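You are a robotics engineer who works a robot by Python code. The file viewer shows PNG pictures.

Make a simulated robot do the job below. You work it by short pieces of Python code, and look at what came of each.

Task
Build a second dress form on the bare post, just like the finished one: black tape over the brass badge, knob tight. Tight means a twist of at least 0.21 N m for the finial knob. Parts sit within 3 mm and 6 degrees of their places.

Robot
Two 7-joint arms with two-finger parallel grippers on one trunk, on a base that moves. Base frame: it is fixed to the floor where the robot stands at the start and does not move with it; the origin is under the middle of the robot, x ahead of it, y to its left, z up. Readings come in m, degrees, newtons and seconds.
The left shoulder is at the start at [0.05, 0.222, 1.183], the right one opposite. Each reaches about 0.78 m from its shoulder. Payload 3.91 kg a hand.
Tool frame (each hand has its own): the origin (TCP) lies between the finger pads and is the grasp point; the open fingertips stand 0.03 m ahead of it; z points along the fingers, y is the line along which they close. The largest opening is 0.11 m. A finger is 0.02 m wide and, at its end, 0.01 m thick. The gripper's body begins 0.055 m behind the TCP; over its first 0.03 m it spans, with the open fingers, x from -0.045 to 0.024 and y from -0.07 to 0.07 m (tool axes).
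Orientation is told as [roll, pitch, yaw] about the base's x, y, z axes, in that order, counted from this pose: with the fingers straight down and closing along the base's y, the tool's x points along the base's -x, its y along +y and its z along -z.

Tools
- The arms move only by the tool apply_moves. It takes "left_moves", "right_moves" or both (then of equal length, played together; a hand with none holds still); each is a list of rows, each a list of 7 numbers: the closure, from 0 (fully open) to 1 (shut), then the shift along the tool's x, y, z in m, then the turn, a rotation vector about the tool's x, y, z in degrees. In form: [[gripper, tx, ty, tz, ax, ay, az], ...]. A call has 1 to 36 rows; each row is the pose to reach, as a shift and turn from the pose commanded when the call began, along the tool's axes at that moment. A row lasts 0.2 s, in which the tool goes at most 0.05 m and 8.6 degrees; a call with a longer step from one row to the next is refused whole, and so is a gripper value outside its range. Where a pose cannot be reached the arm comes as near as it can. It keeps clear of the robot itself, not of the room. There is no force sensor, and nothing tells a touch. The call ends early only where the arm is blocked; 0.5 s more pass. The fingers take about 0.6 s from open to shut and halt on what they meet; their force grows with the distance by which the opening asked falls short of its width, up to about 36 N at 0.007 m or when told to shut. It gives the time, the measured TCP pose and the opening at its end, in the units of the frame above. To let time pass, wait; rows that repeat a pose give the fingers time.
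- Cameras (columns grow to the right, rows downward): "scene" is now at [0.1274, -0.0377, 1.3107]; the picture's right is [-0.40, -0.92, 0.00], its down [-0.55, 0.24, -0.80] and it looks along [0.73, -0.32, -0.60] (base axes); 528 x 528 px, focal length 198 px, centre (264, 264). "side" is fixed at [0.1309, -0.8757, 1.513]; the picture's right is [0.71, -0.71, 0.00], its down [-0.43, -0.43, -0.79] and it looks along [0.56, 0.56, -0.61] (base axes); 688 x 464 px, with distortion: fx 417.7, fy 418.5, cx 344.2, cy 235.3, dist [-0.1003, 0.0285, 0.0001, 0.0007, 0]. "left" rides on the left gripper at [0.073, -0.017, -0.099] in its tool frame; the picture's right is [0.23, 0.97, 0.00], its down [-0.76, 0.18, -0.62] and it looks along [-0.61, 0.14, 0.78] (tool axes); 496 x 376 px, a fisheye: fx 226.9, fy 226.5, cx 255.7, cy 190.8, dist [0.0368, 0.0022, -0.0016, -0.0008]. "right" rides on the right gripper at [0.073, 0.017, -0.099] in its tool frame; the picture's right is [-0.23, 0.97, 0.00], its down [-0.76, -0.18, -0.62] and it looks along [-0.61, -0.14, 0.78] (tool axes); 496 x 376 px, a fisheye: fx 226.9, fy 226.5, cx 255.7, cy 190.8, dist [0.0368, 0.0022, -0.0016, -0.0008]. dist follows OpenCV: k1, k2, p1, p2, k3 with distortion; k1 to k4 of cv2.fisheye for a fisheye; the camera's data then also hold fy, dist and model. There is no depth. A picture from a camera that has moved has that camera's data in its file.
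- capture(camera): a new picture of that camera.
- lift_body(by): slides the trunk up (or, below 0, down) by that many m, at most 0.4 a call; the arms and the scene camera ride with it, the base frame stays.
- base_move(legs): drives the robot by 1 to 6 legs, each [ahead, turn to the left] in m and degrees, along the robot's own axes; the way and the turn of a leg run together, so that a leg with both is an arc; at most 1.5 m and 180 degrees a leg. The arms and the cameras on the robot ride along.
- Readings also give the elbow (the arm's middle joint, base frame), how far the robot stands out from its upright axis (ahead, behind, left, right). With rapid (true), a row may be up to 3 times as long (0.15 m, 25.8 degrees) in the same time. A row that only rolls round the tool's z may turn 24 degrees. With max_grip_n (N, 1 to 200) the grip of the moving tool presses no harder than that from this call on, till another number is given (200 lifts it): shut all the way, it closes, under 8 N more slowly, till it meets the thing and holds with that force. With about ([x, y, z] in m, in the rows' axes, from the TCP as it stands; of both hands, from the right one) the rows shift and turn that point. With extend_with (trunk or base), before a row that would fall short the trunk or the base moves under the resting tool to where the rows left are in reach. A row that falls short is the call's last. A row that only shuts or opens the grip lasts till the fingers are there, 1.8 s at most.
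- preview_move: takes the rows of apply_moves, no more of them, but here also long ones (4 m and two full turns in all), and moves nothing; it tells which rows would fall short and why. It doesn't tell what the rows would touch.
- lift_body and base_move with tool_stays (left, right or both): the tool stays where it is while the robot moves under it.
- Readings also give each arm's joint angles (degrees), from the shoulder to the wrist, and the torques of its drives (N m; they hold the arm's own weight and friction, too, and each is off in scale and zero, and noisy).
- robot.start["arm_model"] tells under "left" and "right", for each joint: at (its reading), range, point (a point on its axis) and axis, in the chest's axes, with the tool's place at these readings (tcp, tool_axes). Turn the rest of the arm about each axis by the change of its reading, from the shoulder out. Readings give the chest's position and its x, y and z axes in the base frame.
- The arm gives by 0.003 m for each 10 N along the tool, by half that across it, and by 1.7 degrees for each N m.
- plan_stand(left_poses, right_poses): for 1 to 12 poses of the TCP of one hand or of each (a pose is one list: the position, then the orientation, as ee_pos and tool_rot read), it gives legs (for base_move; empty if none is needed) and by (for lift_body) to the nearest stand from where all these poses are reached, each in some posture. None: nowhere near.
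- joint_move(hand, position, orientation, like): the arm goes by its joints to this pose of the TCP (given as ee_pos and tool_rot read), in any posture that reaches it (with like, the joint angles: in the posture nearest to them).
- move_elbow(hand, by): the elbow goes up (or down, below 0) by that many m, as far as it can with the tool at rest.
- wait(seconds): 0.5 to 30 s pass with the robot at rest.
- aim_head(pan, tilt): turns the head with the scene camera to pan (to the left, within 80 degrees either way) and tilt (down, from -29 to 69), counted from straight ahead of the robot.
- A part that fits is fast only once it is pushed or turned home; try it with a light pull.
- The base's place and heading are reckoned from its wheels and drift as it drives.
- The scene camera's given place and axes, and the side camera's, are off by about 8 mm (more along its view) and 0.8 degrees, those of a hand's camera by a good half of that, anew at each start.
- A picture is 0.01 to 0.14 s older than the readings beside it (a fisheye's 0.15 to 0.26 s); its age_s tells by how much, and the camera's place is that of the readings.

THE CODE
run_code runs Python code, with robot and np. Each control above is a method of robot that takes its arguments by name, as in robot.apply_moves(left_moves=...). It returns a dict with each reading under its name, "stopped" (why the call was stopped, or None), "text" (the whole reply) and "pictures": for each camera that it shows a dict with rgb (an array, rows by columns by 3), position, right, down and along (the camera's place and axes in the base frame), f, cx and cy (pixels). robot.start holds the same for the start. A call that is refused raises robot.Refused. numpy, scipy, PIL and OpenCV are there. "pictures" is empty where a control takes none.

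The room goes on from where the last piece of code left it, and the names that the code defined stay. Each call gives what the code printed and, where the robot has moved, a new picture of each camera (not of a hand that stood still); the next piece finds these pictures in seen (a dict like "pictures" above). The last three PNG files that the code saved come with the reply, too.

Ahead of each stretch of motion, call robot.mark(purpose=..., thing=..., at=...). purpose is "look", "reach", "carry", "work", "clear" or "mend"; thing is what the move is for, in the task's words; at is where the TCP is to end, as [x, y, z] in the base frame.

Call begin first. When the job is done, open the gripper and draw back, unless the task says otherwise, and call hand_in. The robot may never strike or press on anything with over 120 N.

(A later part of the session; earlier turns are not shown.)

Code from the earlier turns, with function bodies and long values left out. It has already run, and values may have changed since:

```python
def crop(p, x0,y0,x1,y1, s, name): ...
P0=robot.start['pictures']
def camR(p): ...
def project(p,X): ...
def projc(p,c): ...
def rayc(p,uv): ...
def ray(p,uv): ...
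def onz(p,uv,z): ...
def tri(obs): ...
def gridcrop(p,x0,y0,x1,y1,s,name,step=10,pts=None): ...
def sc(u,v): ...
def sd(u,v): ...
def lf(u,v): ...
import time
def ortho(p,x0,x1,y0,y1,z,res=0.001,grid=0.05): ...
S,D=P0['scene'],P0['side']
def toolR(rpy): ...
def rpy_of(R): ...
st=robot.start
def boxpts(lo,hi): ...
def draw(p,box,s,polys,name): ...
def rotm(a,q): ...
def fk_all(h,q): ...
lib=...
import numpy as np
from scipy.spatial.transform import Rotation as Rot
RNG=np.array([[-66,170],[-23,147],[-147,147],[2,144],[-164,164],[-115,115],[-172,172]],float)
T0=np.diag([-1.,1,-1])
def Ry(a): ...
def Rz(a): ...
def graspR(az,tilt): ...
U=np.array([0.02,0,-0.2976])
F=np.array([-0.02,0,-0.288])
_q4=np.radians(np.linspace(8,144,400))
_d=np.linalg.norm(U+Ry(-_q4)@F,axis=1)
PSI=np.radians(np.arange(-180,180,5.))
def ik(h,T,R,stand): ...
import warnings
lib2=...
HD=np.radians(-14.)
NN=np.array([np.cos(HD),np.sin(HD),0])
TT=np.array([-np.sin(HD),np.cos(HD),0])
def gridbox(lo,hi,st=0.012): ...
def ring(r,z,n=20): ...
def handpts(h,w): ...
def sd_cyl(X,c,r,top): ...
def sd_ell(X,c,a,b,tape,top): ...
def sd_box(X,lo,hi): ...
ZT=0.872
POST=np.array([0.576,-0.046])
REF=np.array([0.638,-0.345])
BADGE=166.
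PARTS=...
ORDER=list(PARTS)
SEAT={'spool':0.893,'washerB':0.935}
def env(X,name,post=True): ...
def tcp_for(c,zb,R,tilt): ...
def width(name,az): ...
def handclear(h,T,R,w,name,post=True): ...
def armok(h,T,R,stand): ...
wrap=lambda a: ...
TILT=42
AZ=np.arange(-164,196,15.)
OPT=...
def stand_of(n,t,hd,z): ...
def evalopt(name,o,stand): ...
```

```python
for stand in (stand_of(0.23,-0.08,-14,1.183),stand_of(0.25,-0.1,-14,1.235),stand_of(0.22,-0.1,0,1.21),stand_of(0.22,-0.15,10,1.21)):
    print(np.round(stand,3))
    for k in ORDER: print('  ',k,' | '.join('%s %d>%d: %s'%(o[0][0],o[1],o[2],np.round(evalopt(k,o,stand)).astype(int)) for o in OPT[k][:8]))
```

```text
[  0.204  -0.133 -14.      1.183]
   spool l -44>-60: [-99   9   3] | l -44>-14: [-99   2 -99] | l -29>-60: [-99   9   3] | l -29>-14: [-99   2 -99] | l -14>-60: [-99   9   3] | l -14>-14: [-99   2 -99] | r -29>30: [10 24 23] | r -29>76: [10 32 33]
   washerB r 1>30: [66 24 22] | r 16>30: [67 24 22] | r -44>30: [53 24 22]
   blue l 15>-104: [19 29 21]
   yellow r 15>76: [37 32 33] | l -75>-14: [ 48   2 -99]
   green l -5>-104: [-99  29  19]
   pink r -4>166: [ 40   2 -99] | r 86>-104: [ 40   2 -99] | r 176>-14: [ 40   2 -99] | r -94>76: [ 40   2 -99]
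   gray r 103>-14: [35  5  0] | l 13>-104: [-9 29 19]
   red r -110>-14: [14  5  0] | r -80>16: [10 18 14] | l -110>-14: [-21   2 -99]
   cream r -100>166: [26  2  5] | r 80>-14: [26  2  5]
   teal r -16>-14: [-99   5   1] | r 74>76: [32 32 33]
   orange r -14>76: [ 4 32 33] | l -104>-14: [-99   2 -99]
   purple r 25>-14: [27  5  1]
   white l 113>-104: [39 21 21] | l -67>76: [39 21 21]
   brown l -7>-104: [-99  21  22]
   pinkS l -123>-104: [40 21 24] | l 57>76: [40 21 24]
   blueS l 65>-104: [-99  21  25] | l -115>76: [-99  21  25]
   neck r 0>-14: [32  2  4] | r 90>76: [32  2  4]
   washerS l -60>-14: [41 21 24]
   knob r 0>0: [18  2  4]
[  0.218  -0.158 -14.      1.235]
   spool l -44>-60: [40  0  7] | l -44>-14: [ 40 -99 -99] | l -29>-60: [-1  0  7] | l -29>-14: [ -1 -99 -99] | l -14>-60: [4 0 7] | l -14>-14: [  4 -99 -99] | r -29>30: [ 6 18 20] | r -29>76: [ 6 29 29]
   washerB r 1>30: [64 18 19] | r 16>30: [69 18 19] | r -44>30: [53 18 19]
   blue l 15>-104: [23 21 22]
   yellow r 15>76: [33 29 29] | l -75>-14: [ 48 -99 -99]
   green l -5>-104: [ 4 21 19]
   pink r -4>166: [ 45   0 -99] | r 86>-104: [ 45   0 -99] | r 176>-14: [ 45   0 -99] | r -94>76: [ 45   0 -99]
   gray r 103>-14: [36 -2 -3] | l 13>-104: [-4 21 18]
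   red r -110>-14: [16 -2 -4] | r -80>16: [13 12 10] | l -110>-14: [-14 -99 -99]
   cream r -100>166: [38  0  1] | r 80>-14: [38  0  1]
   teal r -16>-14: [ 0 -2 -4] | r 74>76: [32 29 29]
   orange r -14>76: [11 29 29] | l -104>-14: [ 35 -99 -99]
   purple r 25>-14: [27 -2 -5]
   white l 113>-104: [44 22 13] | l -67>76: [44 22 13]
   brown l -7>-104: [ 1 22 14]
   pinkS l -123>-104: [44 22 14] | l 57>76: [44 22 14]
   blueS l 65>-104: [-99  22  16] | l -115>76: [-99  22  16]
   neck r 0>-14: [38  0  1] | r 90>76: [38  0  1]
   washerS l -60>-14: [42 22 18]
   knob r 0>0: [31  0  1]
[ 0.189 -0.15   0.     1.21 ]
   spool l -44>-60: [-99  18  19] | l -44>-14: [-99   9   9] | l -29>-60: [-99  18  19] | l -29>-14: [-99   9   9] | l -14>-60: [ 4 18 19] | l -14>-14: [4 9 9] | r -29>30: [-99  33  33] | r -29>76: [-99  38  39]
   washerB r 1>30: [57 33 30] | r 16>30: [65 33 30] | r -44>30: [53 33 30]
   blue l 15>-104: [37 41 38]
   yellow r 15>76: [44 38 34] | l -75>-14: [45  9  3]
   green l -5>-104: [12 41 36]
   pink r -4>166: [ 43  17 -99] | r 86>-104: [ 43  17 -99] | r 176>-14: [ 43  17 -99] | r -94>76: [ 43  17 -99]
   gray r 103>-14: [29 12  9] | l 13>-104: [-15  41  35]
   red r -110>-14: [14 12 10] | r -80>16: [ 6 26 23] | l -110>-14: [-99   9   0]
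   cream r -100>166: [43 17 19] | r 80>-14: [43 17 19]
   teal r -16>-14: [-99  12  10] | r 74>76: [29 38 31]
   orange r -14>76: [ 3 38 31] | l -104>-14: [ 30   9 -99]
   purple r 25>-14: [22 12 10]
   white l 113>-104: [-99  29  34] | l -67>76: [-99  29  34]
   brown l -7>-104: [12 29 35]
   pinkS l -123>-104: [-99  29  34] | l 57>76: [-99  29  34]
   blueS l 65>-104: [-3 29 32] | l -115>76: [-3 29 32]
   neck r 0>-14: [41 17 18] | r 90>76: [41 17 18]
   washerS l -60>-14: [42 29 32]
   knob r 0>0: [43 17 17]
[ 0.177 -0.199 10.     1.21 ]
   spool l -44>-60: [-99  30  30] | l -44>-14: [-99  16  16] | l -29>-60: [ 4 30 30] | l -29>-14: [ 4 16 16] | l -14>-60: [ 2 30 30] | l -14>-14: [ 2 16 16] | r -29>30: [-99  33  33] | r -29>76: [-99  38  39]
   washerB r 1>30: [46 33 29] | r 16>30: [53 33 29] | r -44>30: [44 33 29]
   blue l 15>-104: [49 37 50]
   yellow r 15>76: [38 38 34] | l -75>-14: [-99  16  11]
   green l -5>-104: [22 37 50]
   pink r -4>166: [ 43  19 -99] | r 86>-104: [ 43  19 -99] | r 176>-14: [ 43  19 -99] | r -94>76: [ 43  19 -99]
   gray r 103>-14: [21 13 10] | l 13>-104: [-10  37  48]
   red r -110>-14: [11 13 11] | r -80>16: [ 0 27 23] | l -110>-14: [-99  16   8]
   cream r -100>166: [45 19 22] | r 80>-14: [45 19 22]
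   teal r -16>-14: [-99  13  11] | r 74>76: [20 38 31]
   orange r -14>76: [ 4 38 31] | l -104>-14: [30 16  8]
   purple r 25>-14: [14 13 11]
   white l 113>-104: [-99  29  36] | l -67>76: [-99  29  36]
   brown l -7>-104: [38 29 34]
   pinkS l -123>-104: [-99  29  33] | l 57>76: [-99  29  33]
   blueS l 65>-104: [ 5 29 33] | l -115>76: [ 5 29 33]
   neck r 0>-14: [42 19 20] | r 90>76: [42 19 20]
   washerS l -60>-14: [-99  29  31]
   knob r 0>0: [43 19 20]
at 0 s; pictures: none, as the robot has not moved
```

```python
OPT2={'spool':[('left',a,-75,42) for a in (-44,-29,-14)]+[('right',a,60,42) for a in (-29,-14,61)],
'washerB':[('right',a,60,42) for a in (1,16)],
'blue':[('left',15,-104,42)],'yellow':[('right',15,76,42),('left',-75,-14,42)],'green':[('left',-5,-104,42)],
'pink':[('right',-4,None,0)],'gray':[('right',103,-14,42)],'red':[('right',-110,-14,42)],
'cream':[('right',-100,None,0)],'teal':[('right',74,76,42)],'orange':[('right',-14,76,42),('left',-104,-14,42)],'purple':[('right',25,-14,42)],
'white':[('left',-67,76,0),('right',-67,76,0),('left',-67,76,10)],'brown':[('left',-7,-104,0),('left',-7,-104,20),('right',-7,-104,0)],'pinkS':[('left',57,76,0),('left',57,76,15),('left',-123,-104,15)],'blueS':[('left',65,-104,0),('right',65,-104,0)],
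'neck':[('right',0,-14,0),('right',90,76,0)],'washerS':[('left',-60,-14,0),('right',0,0,0)],'knob':[('right',0,0,0)]}
def armok2(h,T,R,stand):
    r=ik(h,T,R,stand)
    if r is None: return -99
    Q,el,mg=r; W=T-0.19*R[:,2]
    seg=el[:,None,:]+np.linspace(0,1,8)[None,:,None]*(W-el)[:,None,:]
    c=np.minimum(np.minimum(sd_cyl(seg,POST,0.007,1.168),sd_cyl(seg,REF,0.04,1.2)),seg[...,2]-0.89).min(1)
    ok=(c>0.065)&(PSI>np.radians(10))&(PSI<np.radians(160))
    m=np.minimum(mg,Q[:,:,3]-15)
    return m[:,ok].max() if ok.any() else -99
def evalopt2(name,o,stand):
    h,a,b,tl=o; x,y=PARTS[name][:2]; Ra=graspR(a,tl)
    r=[armok2(h,tcp_for((x,y),ZT,Ra,tl),Ra,stand)]
    if b is not None:
        Rb=graspR(b,tl); r+=[armok2(h,tcp_for(POST,1.18,Rb,tl),Rb,stand),armok2(h,tcp_for(POST,SEAT[name],Rb,tl),Rb,stand)]
    return r
res=[]; t0=time.time()
for hd in (-20,-14,-7,0,7):
  for n in (0.2,0.23,0.26):
    for t in (-0.16,-0.12,-0.08,-0.04):
      for z in (1.183,1.22):
        stand=stand_of(n,t,hd,z); m=[max(min(evalopt2(k,o,stand)) for o in OPT2[k]) for k in ORDER]
        res.append((sum(min(x,15) for x in np.maximum(m,-20)),hd,n,t,z,m))
res.sort(key=lambda r:-r[0]); print(time.time()-t0)
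for r in res[:14]: print(r[1:5],' '.join('%s:%d'%(k,x) for k,x in zip(ORDER,r[5])))
```

```text
18.677627563476562
(0, 0.23, -0.04, 1.22) spool:20 washerB:19 blue:33 yellow:23 green:9 pink:43 gray:15 red:15 cream:26 teal:19 orange:1 purple:16 white:26 brown:27 pinkS:25 blueS:17 neck:27 washerS:32 knob:27
(0, 0.2, -0.08, 1.183) spool:22 washerB:27 blue:38 yellow:32 green:10 pink:39 gray:14 red:14 cream:25 teal:31 orange:5 purple:15 white:19 brown:25 pinkS:8 blueS:18 neck:19 washerS:27 knob:19
(0, 0.2, -0.04, 1.183) spool:24 washerB:21 blue:37 yellow:26 green:9 pink:39 gray:19 red:19 cream:10 teal:25 orange:7 purple:21 white:16 brown:28 pinkS:8 blueS:25 neck:25 washerS:28 knob:19
(0, 0.23, -0.08, 1.22) spool:21 washerB:25 blue:34 yellow:29 green:10 pink:43 gray:10 red:10 cream:36 teal:26 orange:1 purple:11 white:27 brown:23 pinkS:26 blueS:14 neck:20 washerS:29 knob:20
(7, 0.23, -0.04, 1.22) spool:15 washerB:13 blue:39 yellow:17 green:14 pink:47 gray:18 red:17 cream:35 teal:13 orange:6 purple:20 white:21 brown:23 pinkS:-1 blueS:9 neck:33 washerS:29 knob:33
(-7, 0.23, -0.04, 1.22) spool:24 washerB:24 blue:26 yellow:29 green:5 pink:43 gray:11 red:11 cream:12 teal:26 orange:1 purple:12 white:26 brown:23 pinkS:28 blueS:20 neck:20 washerS:29 knob:18
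(7, 0.2, -0.04, 1.22) spool:19 washerB:18 blue:42 yellow:22 green:19 pink:46 gray:21 red:22 cream:18 teal:18 orange:11 purple:24 white:18 brown:24 pinkS:-99 blueS:20 neck:32 washerS:28 knob:28
(-7, 0.23, -0.08, 1.22) spool:17 washerB:31 blue:28 yellow:35 green:6 pink:43 gray:6 red:6 cream:25 teal:32 orange:5 purple:6 white:24 brown:18 pinkS:26 blueS:12 neck:12 washerS:27 knob:12
(0, 0.23, -0.12, 1.22) spool:8 washerB:33 blue:36 yellow:36 green:12 pink:43 gray:5 red:5 cream:43 teal:25 orange:5 purple:6 white:25 brown:19 pinkS:24 blueS:12 neck:12 washerS:29 knob:12
(7, 0.23, -0.08, 1.22) spool:-5 washerB:20 blue:41 yellow:23 green:15 pink:44 gray:15 red:14 cream:44 teal:19 orange:4 purple:16 white:16 brown:28 pinkS:-4 blueS:7 neck:28 washerS:31 knob:28
(7, 0.23, -0.08, 1.183) spool:-5 washerB:17 blue:37 yellow:21 green:10 pink:40 gray:15 red:10 cream:41 teal:20 orange:4 purple:17 white:18 brown:25 pinkS:10 blueS:0 neck:26 washerS:28 knob:26
(0, 0.26, -0.04, 1.22) spool:16 washerB:15 blue:26 yellow:18 green:4 pink:43 gray:11 red:11 cream:41 teal:14 orange:-99 purple:13 white:27 brown:23 pinkS:28 blueS:6 neck:27 washerS:30 knob:27
(7, 0.26, -0.12, 1.22) spool:4 washerB:23 blue:36 yellow:25 green:12 pink:40 gray:7 red:7 cream:46 teal:21 orange:0 purple:8 white:27 brown:18 pinkS:25 blueS:2 neck:20 washerS:29 knob:20
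(0, 0.23, -0.04, 1.183) spool:-99 washerB:16 blue:30 yellow:21 green:4 pink:40 gray:15 red:16 cream:31 teal:20 orange:2 purple:18 white:23 brown:25 pinkS:22 blueS:9 neck:26 washerS:26 knob:26
at 0 s; pictures: none, as the robot has not moved
```

```python
STAND=(0.195,-0.10,3,1.21)
def sols(h,T,R,stand):
    r=ik(h,T,R,stand)
    if r is None: return 'unreach'
    Q,el,mg=r; W=T-0.19*R[:,2]
    seg=el[:,None,:]+np.linspace(0,1,8)[None,:,None]*(W-el)[:,None,:]
    c=np.minimum(np.minimum(sd_cyl(seg,POST,0.007,1.168),sd_cyl(seg,REF,0.04,1.2)),seg[...,2]-0.89).min(1)
    ok=(c>0.065)&(PSI>np.radians(10))&(PSI<np.radians(160)); s=''
    for b in range(2):
        m=np.where(ok,mg[b],-99); i=m.argmax(); g=np.degrees(PSI[m>0])
        s+=' b%d m%3d psi %s %s'%(b,m[i],(int(g.min()),int(g.max())) if len(g) else '-',Q[b,i].round().astype(int))
    return s
PL=[('spool','left',-14,-75,42),('spool','right',-14,60,42),('washerB','right',1,60,42),('blue','left',15,-104,42),('yellow','right',15,76,42),('green','left',-5,-104,42),('pink','right',-94,None,0),('pink','right',-4,None,0),('gray','right',103,-14,42),('red','right',-110,-14,42),('cream','right',-100,None,0),('teal','right',74,76,42),('orange','right',-14,76,42),('orange','left',-104,-14,42),('purple','right',25,-14,42),('white','left',-67,76,0),('white','left',113,-104,0),('brown','left',-7,-104,0),('pinkS','left',57,76,0),('pinkS','left',-123,-104,10),('blueS','left',65,-104,0),('blueS','left',-115,76,0),('neck','right',0,-14,0),('washerS','left',-60,-60,0),('knob','right',0,0,0)]
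for name,h,a,b,tl in PL:
    Ra=graspR(a,tl); print(name,h,a,b,tl); print('   pick',sols(h,tcp_for(PARTS[name][:2],ZT,Ra,tl),Ra,STAND))
    if b is not None:
        Rb=graspR(b,tl); print('   top ',sols(h,tcp_for(POST,1.18,Rb,tl),Rb,STAND)); print('   seat',sols(h,tcp_for(POST,SEAT[name],Rb,tl),Rb,STAND))
```

```text
7  -23  154] b1 m-99 psi - [ 112   -8 -177   88 -133   23  -26]
   top   b0 m 23 psi (35, 155) [ 84  23 -53 121  77 -89  35] b1 m 23 psi (35, 155) [  84   23  -53  121 -103   89 -145]
   seat  b0 m 23 psi (40, 140) [ 27  24 -54 120  32 -71   9] b1 m 19 psi (40, 110) [  54   33  -83  120 -144   57 -147]
washerB right 1 60 42
   pick  b0 m 63 psi (14, 119) [  2  55   7  81  63 -51 -13] b1 m 23 psi (14, 70) [  13   31   31   81 -139   72  149]
   top   b0 m 23 psi (35, 155) [ 84  23 -53 121  77 -89  35] b1 m 23 psi (35, 155) [  84   23  -53  121 -103   89 -145]
   seat  b0 m 19 psi (35, 145) [ 28  19 -48 124  34 -81   8] b1 m 19 psi (40, 130) [  53   32  -74  124 -139   65 -150]
blue left 15 -104 42
   pick  b0 m 40 psi (35, 140) [  75   35 -104  104   28  -73  100] b1 m 18 psi (70, 140) [  92   28 -126  104 -145   65  -66]
   top   b0 m 35 psi (29, 119) [ 98  40 -73 101 129 -79 -41] b1 m 43 psi (29, 140) [118  41 -99 101 -35  68 127]
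   seat  b0 m 39 psi (20, 125) [ 52  38 -61 104  96 -74 -53] b1 m 39 psi (20, 135) [ 52  38 -61 104 -84  74 127]
yellow right 15 76 42
   pick  b0 m 36 psi (35, 65) [ 23  23 -36 108  12 -74  30] b1 m  5 psi (50, 65) [  44   38  -66  108 -159   67 -125]
   top   b0 m 28 psi (29, 140) [ 84  26 -54 115  89 -82  15] b1 m 15 psi (29, 155) [ 152   23 -131  115  -20   27  152]
   seat  b0 m 24 psi (29, 145) [ 28  16 -39 120  49 -87 -13] b1 m 23 psi (29, 145) [ 104   29 -123  120 -119   22 -143]
green left -5 -104 42
   pick  b0 m 13 psi (40, 125) [  5  35 -36 131   5 -78  42] b1 m -3 psi - [  89   45 -130  131 -167   67  -72]
   top   b0 m 35 psi (29, 119) [ 98  40 -73 101 129 -79 -41] b1 m 43 psi (29, 140) [118  41 -99 101 -35  68 127]
   seat  b0 m 38 psi (20, 125) [ 56  39 -60 106  98 -75 -50] b1 m 38 psi (20, 135) [ 56  39 -60 106 -82  75 130]
pink right -94 None 0
   pick  b0 m 42 psi (25, 119) [ 73  75 -90  85  87 -73 108] b1 m 42 psi (25, 119) [ 73  75 -90  85 -93  73 -72]
pink right -4 None 0
   pick  b0 m 42 psi (25, 119) [ 73  75 -90  85  87 -73  18] b1 m  9 psi (25, 119) [  85   74 -106   85  -89   69 -162]
gray right 103 -14 42
   pick  b0 m 32 psi (40, 110) [-27  64  11 112 104 -82 -91] b1 m 32 psi (40, 110) [-27  64  11 112 -76  82  89]
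   top   b0 m 23 psi (105, 155) [ 138    0 -100  106   97  -89  117] b1 m 23 psi (105, 155) [ 138    0 -100  106  -83   89  -63]
   seat  b0 m 17 psi (90, 155) [ 106   -6 -109  112   67  -95  136] b1 m 17 psi (90, 155) [ 106   -6 -109  112 -113   95  -44]
red right -110 -14 42
   pick  b0 m 13 psi (80, 105) [ -50   83   15  124   44 -101  152] b1 m 13 psi (80, 105) [ -50   83   15  124 -136  101  -28]
   top   b0 m 23 psi (105, 155) [ 138    0 -100  106   97  -89  117] b1 m 23 psi (105, 155) [ 138    0 -100  106  -83   89  -63]
   seat  b0 m 18 psi (90, 155) [ 107   -5 -107  112   69  -95  135] b1 m 18 psi (90, 155) [ 107   -5 -107  112 -111   95  -45]
cream right -100 None 0
   pick  b0 m 39 psi (14, 140) [ 72  63 -88  41  95 -75  80] b1 m 39 psi (20, 140) [  72   63  -88   41  -85   75 -100]
teal right 74 76 42
   pick  b0 m 17 psi (45, 90) [-45  37  52 106  97 -97 -93] b1 m 17 psi (45, 90) [-45  37  52 106 -83  97  87]
   top   b0 m 28 psi (29, 140) [ 84  26 -54 115  89 -82  15] b1 m 15 psi (29, 155) [ 152   23 -131  115  -20   27  152]
   seat  b0 m 21 psi (14, 150) [ 45  19 -42 122  60 -91   0] b1 m 14 psi (14, 150) [ 123   27 -127  122  -90   18 -158]
orange right -14 76 42
   pick unreach
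   top   b0 m 28 psi (29, 140) [ 84  26 -54 115  89 -82  15] b1 m 15 psi (29, 155) [ 152   23 -131  115  -20   27  152]
   seat  b0 m 21 psi (14, 150) [ 47  18 -41 122  62 -92   2] b1 m 11 psi (14, 150) [ 117   32 -116  122  -90   28 -161]
orange left -104 -14 42
   pick  b0 m 17 psi (14, 45) [ 45  -5 -73  82  64 -64 -34] b1 m 17 psi (14, 45) [  45   -5  -73   82 -116   64  146]
   top   b0 m 14 psi (70, 155) [105  29 -70 130  75 -98  81] b1 m 14 psi (70, 155) [ 105   29  -70  130 -105   98  -99]
   seat  b0 m  6 psi (55, 155) [  66   25  -66  138   39 -108   73] b1 m  6 psi (55, 155) [  66   25  -66  138 -141  108 -107]
purple right 25 -14 42
   pick  b0 m 28 psi (40, 90) [-25  24  46 115  67 -80 -46] b1 m 28 psi (40, 155) [ -25   24   46  115 -113   80  134]
   top   b0 m 23 psi (105, 155) [ 138    0 -100  106   97  -89  117] b1 m 23 psi (105, 155) [ 138    0 -100  106  -83   89  -63]
   seat  b0 m 19 psi (95, 155) [ 117   -3 -103  112   77  -94  131] b1 m 19 psi (95, 155) [ 117   -3 -103  112 -103   94  -49]
white left -67 76 0
   pick unreach
   top   b0 m 29 psi (80, 155) [ 135   18 -110   94  133  -85  140] b1 m 31 psi (80, 155) [ 139   16 -114   94  -44   83  -42]
   seat  b0 m 27 psi (70, 155) [ 131   16 -120  104  127  -69  144] b1 m 36 psi (70, 155) [ 119   20 -107  104  -64   79  -30]
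white left 113 -104 0
   pick unreach
   top   b0 m 29 psi (80, 155) [ 135   18 -110   94  133  -85  -40] b1 m 31 psi (80, 155) [ 139   16 -114   94  -44   83  138]
   seat  b0 m 36 psi (70, 155) [ 119   20 -107  104  116  -79  -30] b1 m 27 psi (70, 155) [ 131   16 -120  104  -53   69  144]
brown left -7 -104 0
   pick  b0 m 10 psi (40, 155) [  53    4  -77  101   54 -104   77] b1 m 10 psi (40, 155) [  53    4  -77  101 -126  104 -103]
   top   b0 m 29 psi (80, 155) [ 135   18 -110   94  133  -85  -40] b1 m 31 psi (80, 155) [ 139   16 -114   94  -44   83  138]
   seat  b0 m 36 psi (70, 155) [ 125   19 -110  103  121  -77  -33] b1 m 28 psi (70, 155) [ 132   16 -119  103  -52   70  143]
pinkS left 57 76 0
   pick unreach
   top   b0 m 29 psi (80, 155) [ 135   18 -110   94  133  -85  140] b1 m 31 psi (80, 155) [ 139   16 -114   94  -44   83  -42]
   seat  b0 m 29 psi (75, 155) [ 133   16 -118  102  130  -72  142] b1 m 36 psi (75, 155) [ 126   19 -109  102  -58   78  -33]
pinkS left -123 -104 10
   pick unreach
   top   b0 m 31 psi (70, 150) [ 129   23 -103   96  132  -83  -39] b1 m 33 psi (70, 155) [ 133   22 -108   96  -44   80  138]
   seat  b0 m 39 psi (59, 155) [ 123   24 -107  103  125  -73  -36] b1 m 30 psi (59, 155) [ 127   23 -112  103  -52   70  141]
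blueS left 65 -104 0
   pick  b0 m  1 psi (14, 14) [  36  -18  -46   77   16 -114  115] b1 m  0 psi - [  36  -18  -46   77 -164  114  -65]
   top   b0 m 29 psi (80, 155) [ 135   18 -110   94  133  -85  -40] b1 m 31 psi (80, 155) [ 139   16 -114   94  -44   83  138]
   seat  b0 m 34 psi (75, 155) [ 127   19 -108  101  124  -80  -34] b1 m 29 psi (75, 155) [ 134   16 -117  101  -49   74  141]
blueS left -115 76 0
   pick  b0 m  1 psi (14, 14) [  36  -18  -46   77   16 -114  -65] b1 m  0 psi - [  36  -18  -46   77 -164  114  115]
   top   b0 m 29 psi (80, 155) [ 135   18 -110   94  133  -85  140] b1 m 31 psi (80, 155) [ 139   16 -114   94  -44   83  -42]
   seat  b0 m 29 psi (75, 155) [ 134   16 -117  101  131  -74  141] b1 m 34 psi (75, 155) [ 127   19 -108  101  -56   80  -34]
neck right 0 -14 0
   pick  b0 m 42 psi (20, 135) [  84   47 -105   58   97  -72   13] b1 m  5 psi (59, 130) [  77   48  -91   58  -92   76 -166]
   top   b0 m 28 psi (80, 155) [ 134    5 -109   84  136  -85   86] b1 m 28 psi (80, 155) [ 134    5 -109   84  -44   85  -94]
   seat  b0 m 30 psi (80, 155) [ 124    7 -103   90  124  -83   93] b1 m 30 psi (80, 155) [ 124    7 -103   90  -56   83  -87]
washerS left -60 -60 0
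   pick  b0 m 34 psi (45, 145) [ 79  11 -96  71  82 -79  -2] b1 m  5 psi (45, 145) [  54    5  -55   71 -135  103  166]
   top   b0 m 29 psi (80, 155) [ 135   18 -110   94  133  -85    4] b1 m  8 psi (80, 155) [ 113   20  -81   94  -67  104 -164]
   seat  b0 m 34 psi (80, 155) [ 133   18 -111   98  130  -81    6] b1 m 10 psi (80, 155) [ 106   20  -79   98  -73  104 -161]
knob right 0 0 0
   pick  b0 m 42 psi (14, 140) [  81   51 -102   47   99  -73   -2] b1 m  8 psi (20, 140) [  49   33   -4   47 -155  100  164]
   top   b0 m 28 psi (80, 155) [ 134    5 -109   84  136  -85   72] b1 m 28 psi (80, 155) [ 134    5 -109   84  -44   85 -108]
   seat  b0 m 29 psi (80, 155) [ 129    6 -106   88  130  -83   76] b1 m 29 psi (80, 155) [ 129    6 -106   88  -50   83 -104]
at 0 s; pictures: none, as the robot has not moved
```

```python
def armclear(h,T,R,stand):
    r=ik(h,T,R,stand)
    if r is None: return None
    Q,el,mg=r; W=T-0.19*R[:,2]
    seg=el[:,None,:]+np.linspace(0,1,10)[None,:,None]*(W-el)[:,None,:]
    cp=sd_cyl(seg,POST,0.007,1.168).min(1)-0.05; cr=np.minimum(sd_cyl(seg,REF,0.045,1.125),sd_cyl(seg,REF,0.016,1.2)).min(1)-0.05
    return Q,el,mg,cp,cr
for stand in [(0.10,0,0,1.183),(0.12,0,0,1.183),(0.12,-0.02,-10,1.183),(0.204,-0.092,-24,1.183),(0.204,-0.092,-12,1.183),(0.204,-0.092,0,1.183),(0.15,-0.06,-10,1.183)]:
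    for az in (-14,-29,-44,-59):
        R=graspR(az,42); T=tcp_for(PARTS['spool'][:2],ZT+0.015,R,42); r=armclear('right',T,R,stand)
        if r is None: print(stand,az,'unreach'); continue
        Q,el,mg,cp,cr=r; idx=[np.argmin(abs(np.degrees(PSI)-p)) for p in (20,45,70,95,120)]
        print(stand,az,'q4 %d'%Q[0,0,3],'mg',mg[0,idx].round(),'ref',(cr[idx]*1000).round(),'post',(cp[idx]*1000).round().min())
r=robot.preview_move(right_moves=[[0,0,0,0.1,0,0,0],[0,-0.1,0,0.15,0,-42,0]]); print(r)
```

```text
(0.1, 0, 0, 1.183) -14 q4 58 mg [34. 44. 51. 52. 24.] ref [ 8.  0. -7. -9. -7.] post 145.0
(0.1, 0, 0, 1.183) -29 q4 52 mg [30. 39. 45. 47. 24.] ref [37. 28. 18. 15. 18.] post 116.0
(0.1, 0, 0, 1.183) -44 q4 38 mg [25. 32. 36. 36. 25.] ref [62. 52. 45. 42. 45.] post 92.0
(0.1, 0, 0, 1.183) -59 unreach
(0.12, 0, 0, 1.183) -14 q4 66 mg [35. 47. 55. 51. 22.] ref [  7.  -3. -11. -14. -12.] post 146.0
(0.12, 0, 0, 1.183) -29 q4 61 mg [31. 42. 46. 51. 23.] ref [35. 22. 11.  7. 11.] post 118.0
(0.12, 0, 0, 1.183) -44 q4 50 mg [27. 36. 39. 43. 25.] ref [58. 43. 32. 28. 32.] post 96.0
(0.12, 0, 0, 1.183) -59 q4 28 mg [21. 26. 27. 27. 26.] ref [77. 69. 63. 60. 63.] post 76.0
(0.12, -0.02, -10, 1.183) -14 q4 49 mg [22. 30. 35. 36. 25.] ref [ 7.  1. -5. -7. -5.] post 146.0
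(0.12, -0.02, -10, 1.183) -29 q4 40 mg [17. 24. 28. 28. 25.] ref [36. 30. 24. 21. 24.] post 117.0
(0.12, -0.02, -10, 1.183) -44 unreach
(0.12, -0.02, -10, 1.183) -59 unreach
(0.204, -0.092, -24, 1.183) -14 q4 60 mg [ 8. 16. 20. 20. 16.] ref [ -1. -12. -20. -24. -22.] post 153.0
(0.204, -0.092, -24, 1.183) -29 q4 51 mg [ 3.  9. 13. 12.  8.] ref [25. 11.  2. -2.  2.] post 127.0
(0.204, -0.092, -24, 1.183) -44 q4 33 mg [-5. -1.  2.  1. -1.] ref [46. 36. 29. 27. 30.] post 106.0
(0.204, -0.092, -24, 1.183) -59 unreach
(0.204, -0.092, -12, 1.183) -14 q4 77 mg [21. 32. 39. 39. 23.] ref [ -6. -22. -36. -42. -38.] post 155.0
(0.204, -0.092, -12, 1.183) -29 q4 70 mg [16. 26. 32. 32. 24.] ref [ 16.  -4. -21. -28. -22.] post 130.0
(0.204, -0.092, -12, 1.183) -44 q4 58 mg [11. 19. 24. 24. 19.] ref [ 32.  10.  -7. -13.  -7.] post 113.0
(0.204, -0.092, -12, 1.183) -59 q4 40 mg [ 5. 11. 14. 14. 11.] ref [46. 28. 15. 10. 16.] post 101.0
(0.204, -0.092, 0, 1.183) -14 q4 91 mg [31. 32. 38. 47. 20.] ref [ -9. -31. -47. -55. -50.] post 155.0
(0.204, -0.092, 0, 1.183) -29 q4 85 mg [25. 24. 28. 37. 21.] ref [ 11. -18. -39. -47. -39.] post 131.0
(0.204, -0.092, 0, 1.183) -44 q4 76 mg [19. 16. 20. 28. 23.] ref [ 24. -10. -33. -43. -28.] post 117.0
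(0.204, -0.092, 0, 1.183) -59 q4 64 mg [13. 11. 14. 22. 24.] ref [ 32.  -2. -25. -34. -16.] post 110.0
(0.15, -0.06, -10, 1.183) -14 q4 62 mg [21. 31. 37. 38. 24.] ref [  2.  -9. -17. -21. -19.] post 152.0
(0.15, -0.06, -10, 1.183) -29 q4 54 mg [17. 25. 30. 31. 24.] ref [28. 14.  5.  1.  4.] post 125.0
(0.15, -0.06, -10, 1.183) -44 q4 39 mg [11. 17. 20. 21. 18.] ref [50. 37. 29. 26. 30.] post 104.0
(0.15, -0.06, -10, 1.183) -59 unreach
{'stopped': None, 'text': 'every row is in reach', 'every row is in reach': '', 'pictures': {}}
at 0 s; pictures: scene, side
```

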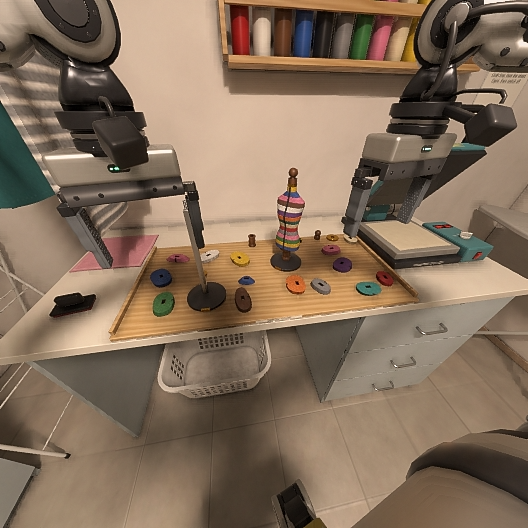

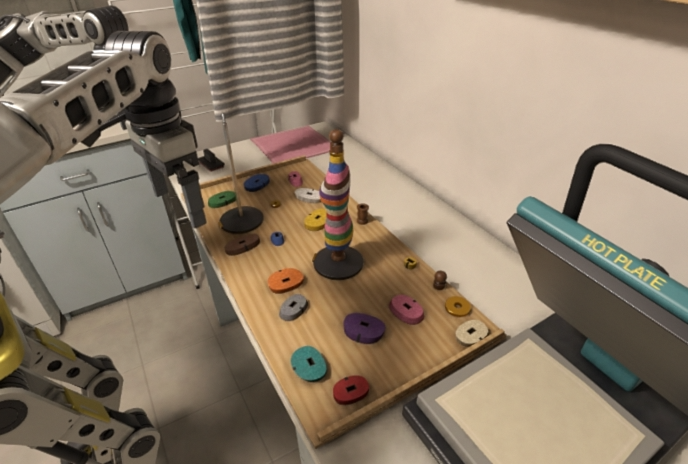

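```python
from scipy.interpolate import PchipInterpolator
import pickle
CMD={}; LAST=dict(robot.start); SHOTS=[]; STANDID=0
def azt(R):
    y=R[:,1]; az=np.degrees(np.arctan2(-y[0],y[1])); a=np.radians(az)
    return az,np.degrees(np.arctan2(R[0,2]*np.cos(a)+R[1,2]*np.sin(a),-R[2,2]))
def meas(h): return np.array(LAST[h+'_ee_pos']),toolR(LAST[h+'_tool_rot'])
def resync(h,g=None):
    T,R=meas(h); az,tl=azt(R)
    if h in CMD: az=CMD[h]['az']+wrap(az-CMD[h]['az'])
    CMD[h]=dict(T=T,R=R,az=az,tilt=tl,g=CMD.get(h,{}).get('g',0.) if g is None else g)
for h in ('left','right'): resync(h,0.)
def gw(w): return float(np.clip(1-w/0.11,0,1))
def path(h,wps,speed=0.85,ramp=2.0,n=None):
    """wps: list of (pos,az,tilt,grip); smooth path from the commanded pose, as a list of states"""
    c=CMD[h]; K=[np.r_[c['T'],c['az'],c['tilt'],c['g']]]
    for p,a,t,g in wps: K.append(np.r_[p,a,t,K[-1][5] if g is None else g])
    K=np.array(K); d=np.diff(K,axis=0)
    L=np.maximum(np.maximum(np.linalg.norm(d[:,:3],axis=1)/0.05,np.hypot(d[:,3],d[:,4])/8.6),1e-3)
    s=np.r_[0,np.cumsum(L)]; f=PchipInterpolator(s,K) if len(K)>2 else (lambda u:K[0]+np.outer(u/s[-1],K[1]-K[0]))
    u=np.linspace(0,s[-1],600); Z=f(u); d=np.diff(Z,axis=0)
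    l=np.r_[0,np.cumsum(np.maximum(np.maximum(np.linalg.norm(d[:,:3],axis=1)/0.05,np.hypot(d[:,3],d[:,4])/8.6),1e-9))]
    if n is None: n=max(2,int(np.ceil(l[-1]/speed+ramp)))
    k=np.arange(n)+0.5; v=np.minimum(1,np.minimum(k,n-k)/max(ramp,1e-6)); v=np.cumsum(v)/v.sum()
    return f(np.interp(v*l[-1],l,u))
def torows(h,Z):
    c=CMD[h]; rows=[]; prev=np.zeros(3)
    for z in Z:
        rv=Rot.from_matrix(c['R'].T@graspR(z[3],z[4])).as_rotvec(); a=np.linalg.norm(rv)
        if a>1e-6:
            alt=rv*(1-2*np.pi/a)
            if np.linalg.norm(alt-prev)<np.linalg.norm(rv-prev): rv=alt
        prev=rv
        rows.append([float(np.clip(z[5],0,1))]+[float(x) for x in c['R'].T@(z[:3]-c['T'])]+[float(x) for x in np.degrees(rv)])
    return rows
def keep(r,tag):
    global LAST
    LAST={**LAST,**{k:v for k,v in r.items() if k!='pictures'}}
def snap(tag,cams=('scene','side','left','right')):
    out={}
    for c in cams:
        r=robot.capture(camera=c); p=dict(r['pictures'][c]); p.update(cam=c,tag=tag,stand=STANDID,id=len(SHOTS))
        if c in CMD: p['T'],p['R']=meas(c); p['w']=LAST[c+'_gripper_width']
        SHOTS.append(p); out[c]=p
    return out
for c,p in P0.items():
    p=dict(p); p.update(cam=c,tag='start',stand=0,id=len(SHOTS))
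    if c in CMD: p['T'],p['R']=meas(c); p['w']=0.11
    SHOTS.append(p)
def show(h):
    T,R=meas(h); c=CMD[h]
    print(h,'at',T,'az,tilt',np.round(azt(R),1),'err mm',((T-c['T'])*1000).round(1),'rot',np.degrees(Rot.from_matrix(R@c['R'].T).as_rotvec()).round(2),'w',LAST[h+'_gripper_width'],'q',LAST[h+'_joint angles'],'elbow',LAST[h+'_elbow'],'chest',LAST['chest position'])
def go(left=None,right=None,**kw):
    Zs={h:np.array(Z) for h,Z in (('left',left),('right',right)) if Z is not None}
    n=max(len(Z) for Z in Zs.values())
    for h in Zs: Zs[h]=np.vstack([Zs[h]]+[Zs[h][-1:]]*(n-len(Zs[h])))
    for i in range(0,n,36):
        r=robot.apply_moves(**{h+'_moves':torows(h,Z[i:i+36]) for h,Z in Zs.items()},**kw); keep(r,'')
        for h,Z in Zs.items():
            z=Z[i:i+36][-1]; CMD[h]=dict(T=z[:3].copy(),R=graspR(z[3],z[4]),az=z[3],tilt=z[4],g=z[5])
        if r['stopped']:
            print('STOPPED',r['text'])
            for h in Zs: show(h); resync(h)
            raise RuntimeError('stopped')
    for h in Zs: show(h)
    return r
def prev(left=None,right=None):
    kw={}
    for h,Z in (('left',left),('right',right)):
        if Z is not None: kw[h]=np.array(Z)
    n=max(len(Z) for Z in kw.values())
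    for h in kw: kw[h]=np.vstack([kw[h]]+[kw[h][-1:]]*(n-len(kw[h])))
    idx=np.unique(np.linspace(0,n-1,min(n,36)).round().astype(int))
    r=robot.preview_move(**{h+'_moves':torows(h,Z[idx]) for h,Z in kw.items()}); print(n,'rows:',r['text'])
def curstand():
    x,y,hd=LAST['robot x, y, heading']; c=LAST['chest position']; return (c[0],c[1],hd,c[2])
ZL=path('left',[([0.33,0.20,1.27],-20,42,0.)])
prev(left=ZL)
R=graspR(-25,42)
for T in ([0.42,-0.17,1.16],[0.42,-0.2,1.18],[0.44,-0.2,1.12]):
    r=ik('right',np.array(T),R,(0,0,0,1.183))
    for p in (50,70,90,110):
        i=np.argmin(abs(np.degrees(PSI)-p)); print(T,p,r[0][0,i].round(),r[2][0,i].round(),r[1][i])
```

```text
9 rows: every row is in reach
[0.42, -0.17, 1.16] 50 [  69.   22.  -40.  126.   34. -142.   74.] -27.0 [ 0.3184 -0.3197  1.0968]
[0.42, -0.17, 1.16] 70 [  84.   33.  -57.  126.   56. -129.   92.] -14.0 [ 0.3076 -0.3716  1.1665]
[0.42, -0.17, 1.16] 90 [ 104.   40.  -79.  126.   70. -113.  102.] 2.0 [ 0.2821 -0.3987  1.2458]
[0.42, -0.17, 1.16] 110 [ 127.   40. -103.  126.   79.  -96.  107.] 18.0 [ 0.2449 -0.3977  1.325 ]
[0.42, -0.2, 1.18] 50 [  72.   27.  -37.  126.   40. -142.   72.] -27.0 [ 0.3122 -0.3457  1.1126]
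[0.42, -0.2, 1.18] 70 [  86.   39.  -54.  126.   60. -128.   88.] -13.0 [ 0.2912 -0.3976  1.1799]
[0.42, -0.2, 1.18] 90 [ 109.   46.  -79.  126.   73. -111.   97.] 4.0 [ 0.2574 -0.4236  1.2564]
[0.42, -0.2, 1.18] 110 [ 134.   45. -107.  126.   82.  -93.  101.] 18.0 [ 0.2149 -0.4204  1.333 ]
[0.44, -0.2, 1.12] 50 [  61.   29.  -39.  127.   30. -133.   70.] -18.0 [ 0.2895 -0.3574  1.0675]
[0.44, -0.2, 1.12] 70 [  77.   41.  -58.  127.   49. -121.   87.] -6.0 [ 0.2818 -0.4052  1.141 ]
[0.44, -0.2, 1.12] 90 [ 100.   47.  -84.  127.   62. -106.   98.] 9.0 [ 0.2637 -0.4261  1.2246]
[0.44, -0.2, 1.12] 110 [ 126.   44. -112.  127.   72.  -89.  105.] 17.0 [ 0.2376 -0.4174  1.3082]
at 0 s; pictures: scene, side
```

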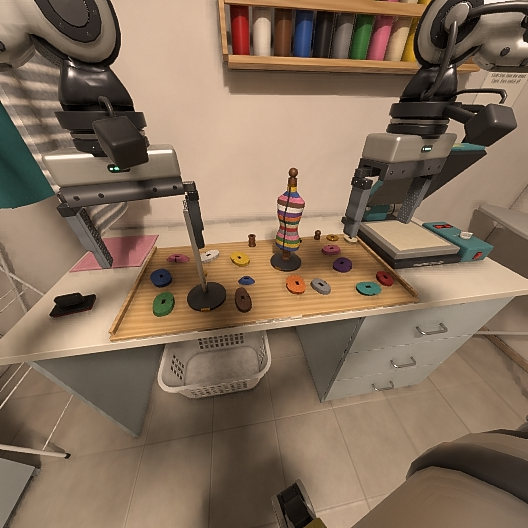

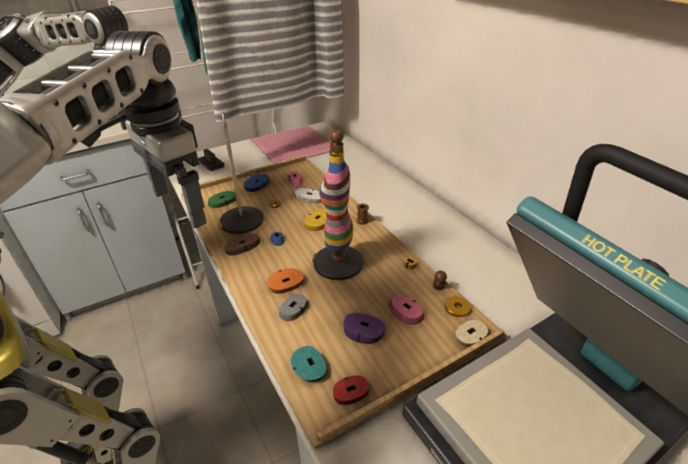

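```python
TJ=np.array([0.50,-0.18,1.13]); RJ=graspR(-15,42)
r=ik('right',TJ,RJ,(0,0,0,1.183))
for p in (50,70,90,110):
    i=np.argmin(abs(np.degrees(PSI)-p)); print(p,r[0][0,i].round(),r[2][0,i].round(),r[1][i])
QJ=r[0][0,np.argmin(abs(np.degrees(PSI)-80))]
q0=np.array(LAST['right_joint angles'])
for u in np.linspace(0,1,11):
    Pj,Aj,T,R=fk_all('right',q0+(QJ-q0)*u); X=np.vstack(handpts('right',0.11))@R.T+T+[0,0,1.183]
    d={k:v.min() for k,v in env(X,'spool').items()}; k=min(d,key=d.get)
    print(round(u,1),(T+[0,0,1.183]).round(3),R[:,2].round(2),(Pj[3]+[0,0,1.183]).round(2),k,round(d[k],3))
```

```text
50 [  65.   28.  -41.  115.   32. -119.   59.] -4.0 [ 0.2994 -0.3509  1.0821]
70 [  80.   39.  -60.  115.   48. -108.   73.] 7.0 [ 0.291  -0.395   1.1509]
90 [101.  44. -85. 115.  61. -94.  83.] 21.0 [ 0.2742 -0.4135  1.2292]
110 [ 124.   41. -112.  115.   71.  -78.   90.] 29.0 [ 0.2509 -0.4042  1.3074]
0.0 [ 0.328 -0.33   1.193] [ 0.  0. -1.] [ 0.08 -0.47  1.35] ref 0.25
0.1 [ 0.357 -0.293  1.202] [ 0.22  0.44 -0.87] [ 0.06 -0.49  1.31] ref 0.229
0.2 [ 0.392 -0.271  1.242] [ 0.44  0.73 -0.52] [ 0.05 -0.51  1.27] ref 0.205
0.3 [ 0.427 -0.275  1.292] [ 0.61  0.79 -0.11] [ 0.05 -0.52  1.23] ref 0.176
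0.4 [ 0.463 -0.301  1.327] [0.73 0.64 0.22] [ 0.07 -0.52  1.19] ref 0.147
0.5 [ 0.503 -0.327  1.331] [0.84 0.4  0.36] [ 0.1  -0.52  1.16] ref 0.107
0.6 [ 0.541 -0.331  1.304] [0.94 0.2  0.28] [ 0.13 -0.51  1.14] ref 0.063
0.7 [ 0.569 -0.303  1.257] [0.99 0.1  0.04] [ 0.17 -0.49  1.13] ref 0.071
0.8 [ 0.572 -0.254  1.204] [ 0.96  0.06 -0.26] [ 0.22 -0.47  1.14] ref 0.026
0.9 [ 0.547 -0.205  1.158] [ 0.83  0.   -0.55] [ 0.25 -0.44  1.16] ref 0.054
1.0 [ 0.5  -0.18  1.13] [ 0.65 -0.17 -0.74] [ 0.28 -0.41  1.19] post 0.076
at 0 s; pictures: none, as the robot has not moved
```

```python
for TJ,az,tl in (([0.44,-0.17,1.21],-5,30),([0.44,-0.17,1.19],0,35),([0.43,-0.19,1.19],0,30)):
    TJ=np.array(TJ); RJ=graspR(az,tl); r=ik('right',TJ,RJ,(0,0,0,1.183))
    for p in (90,100):
        i=np.argmin(abs(np.degrees(PSI)-p)); QJ=r[0][0,i]; c=[]
        for u in np.linspace(0,1,21):
            Pj,Aj,T,R=fk_all('right',q0+(QJ-q0)*u); X=np.vstack(handpts('right',0.11))@R.T+T+[0,0,1.183]
            c.append(min(v.min() for v in env(X,'spool').values()))
        print(TJ,az,tl,p,QJ.round(),r[2][0,i].round(),round(min(c),3))
```

```text
[ 0.44 -0.17  1.21] -5 30 90 [116.  45. -81. 113.  89. -99.  72.] 16.0 0.1
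[ 0.44 -0.17  1.21] -5 30 100 [127.  45. -95. 113.  94. -90.  72.] 25.0 0.098
[ 0.44 -0.17  1.19] 0 35 90 [113.  49. -82. 120.  83. -93.  70.] 22.0 0.099
[ 0.44 -0.17  1.19] 0 35 100 [126.  49. -97. 120.  88. -84.  71.] 24.0 0.097
[ 0.43 -0.19  1.19] 0 30 90 [116.  52. -85. 118.  89. -93.  66.] 22.0 0.105
[ 0.43 -0.19  1.19] 0 30 100 [ 130.   52. -101.  118.   94.  -85.   66.] 26.0 0.108
at 0 s; pictures: none, as the robot has not moved
```

```python
robot.mark(purpose='reach',thing='blue bottom slice',at=[0.42,0.24,1.25])
go(left=path('left',[([0.42,0.24,1.25],-20,35,0.)]))
TJ=np.array([0.44,-0.17,1.19]); RJ=graspR(0,35)
robot.mark(purpose='reach',thing='wooden spool',at=list(TJ))
r=robot.joint_move(hand='right',position=list(TJ),orientation=list(rpy_of(RJ)),like=[113,49,-82,120,83,-93,70]); keep(r,''); print(r['text'])
resync('right'); show('right')
s1=snap('parked')
```

```text
left at [0.423  0.2394 1.2497] az,tilt [-20.   34.9] err mm [ 3.  -0.6 -0.3] rot [-0.04  0.12  0.04] w 0.1102 q [127.3, 64.3, -87.4, 113.7, 101.5, -86.4, 33.1] elbow [0.168, 0.4835, 1.2756] chest [0.0006, -0.0006, 1.1828]
t: 6.9
left_ee_pos: [0.4206, 0.239, 1.251]
left_tool_rot: [-0.1, -34.9, -19.8]
left_gripper_width: 0.1102
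left_joint angles: [127.7, 64.3, -87.6, 113.8, 101.6, -86.5, 33.3]
left_joint torques: [7.36, -3.16, 5.19, -2.57, -0.29, 0.54, 0.03]
left_elbow: [0.168, 0.4835, 1.2756]
right_ee_pos: [0.4406, -0.1702, 1.1901]
right_tool_rot: [0.1, -34.9, -0.1]
right_gripper_width: 0.1099
right_joint angles: [110.0, 48.6, -78.2, 119.6, 81.7, -95.0, 69.7]
right_joint torques: [7.7, -0.88, 3.7, -1.91, -0.26, 0.19, -0.04]
right_elbow: [0.2448, -0.4335, 1.2598]
trunk travel left (down, up): [-0.425, 0.057]
robot x, y, heading: [0.0045, -0.0013, 0.1]
stands out: [0.467, 0.293, 0.545, 0.496]
chest position: [0.0006, -0.0005, 1.1826]
chest axes: [[1.0, 0.0, -0.0001], [0.0, 1.0, -0.0001], [0.0001, 0.0001, 1.0]]
head pan, tilt: [-23.3, 37.1]
right at [ 0.4406 -0.1702  1.1901] az,tilt [-0.  34.9] err mm [0. 0. 0.] rot [0. 0. 0.] w 0.1099 q [110.0, 48.6, -78.2, 119.6, 81.7, -95.0, 69.7] elbow [0.2448, -0.4335, 1.2598] chest [0.0006, -0.0005, 1.1826]
at 7 s; pictures: scene, right, left, side
```

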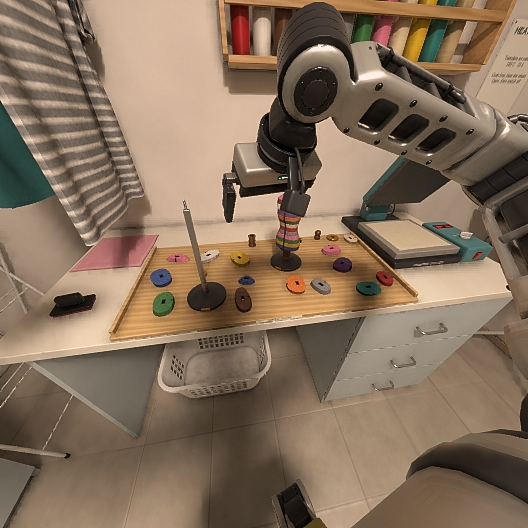

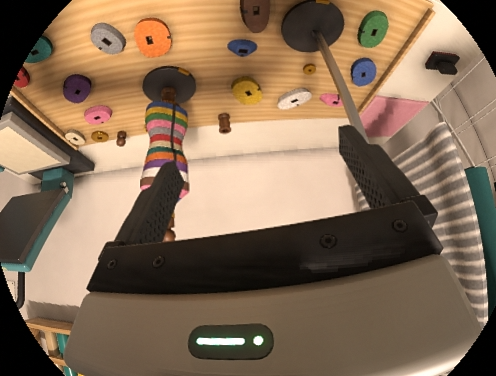

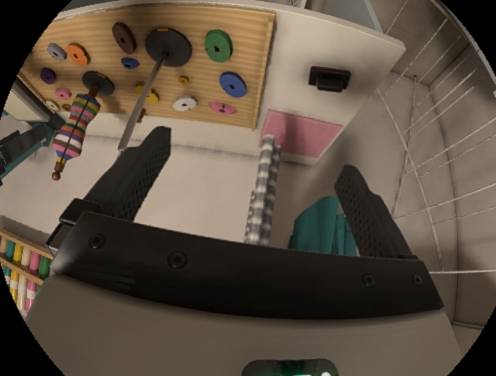

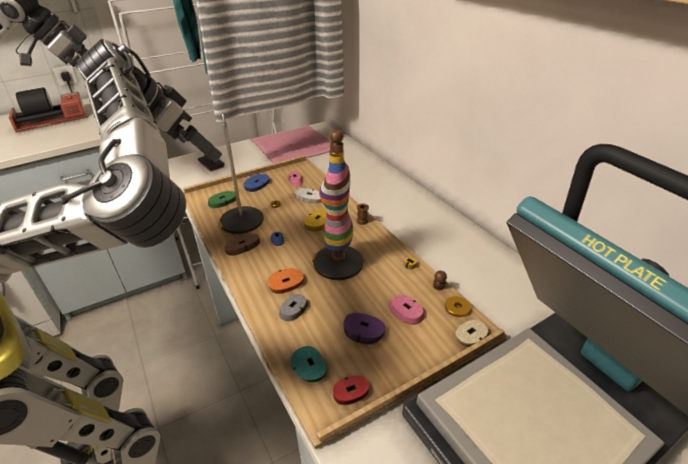

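```python
r=robot.capture(camera='left'); print(r.keys())
S1,D1,L1,R1=s1['scene'],s1['side'],s1['left'],s1['right']
print(tri([(S1,(87,245)),(D1,(215,120)),(L1,(268,137))]))
print(tri([(S1,(143,225)),(D1,(343,92))]))
gridcrop(S1,0,0,200,280,4,'a.png',20); gridcrop(L1,220,60,496,300,4,'b.png',20); gridcrop(D1,90,0,360,200,4,'c.png',20);
```

```text
dict_keys(['stopped', 'text', 'taken', 'pictures'])
(array([0.6767, 0.1953, 1.0576]), [array([-0.8, -0.6]), array([ 0.6, -1.2]), array([-0.3, -2.8])])
(array([1.1247, 0.1446, 0.9701]), [array([ -6. , -14.8]), array([-4. , 19.1])])
at 7 s; pictures: a.png, b.png, c.png
```

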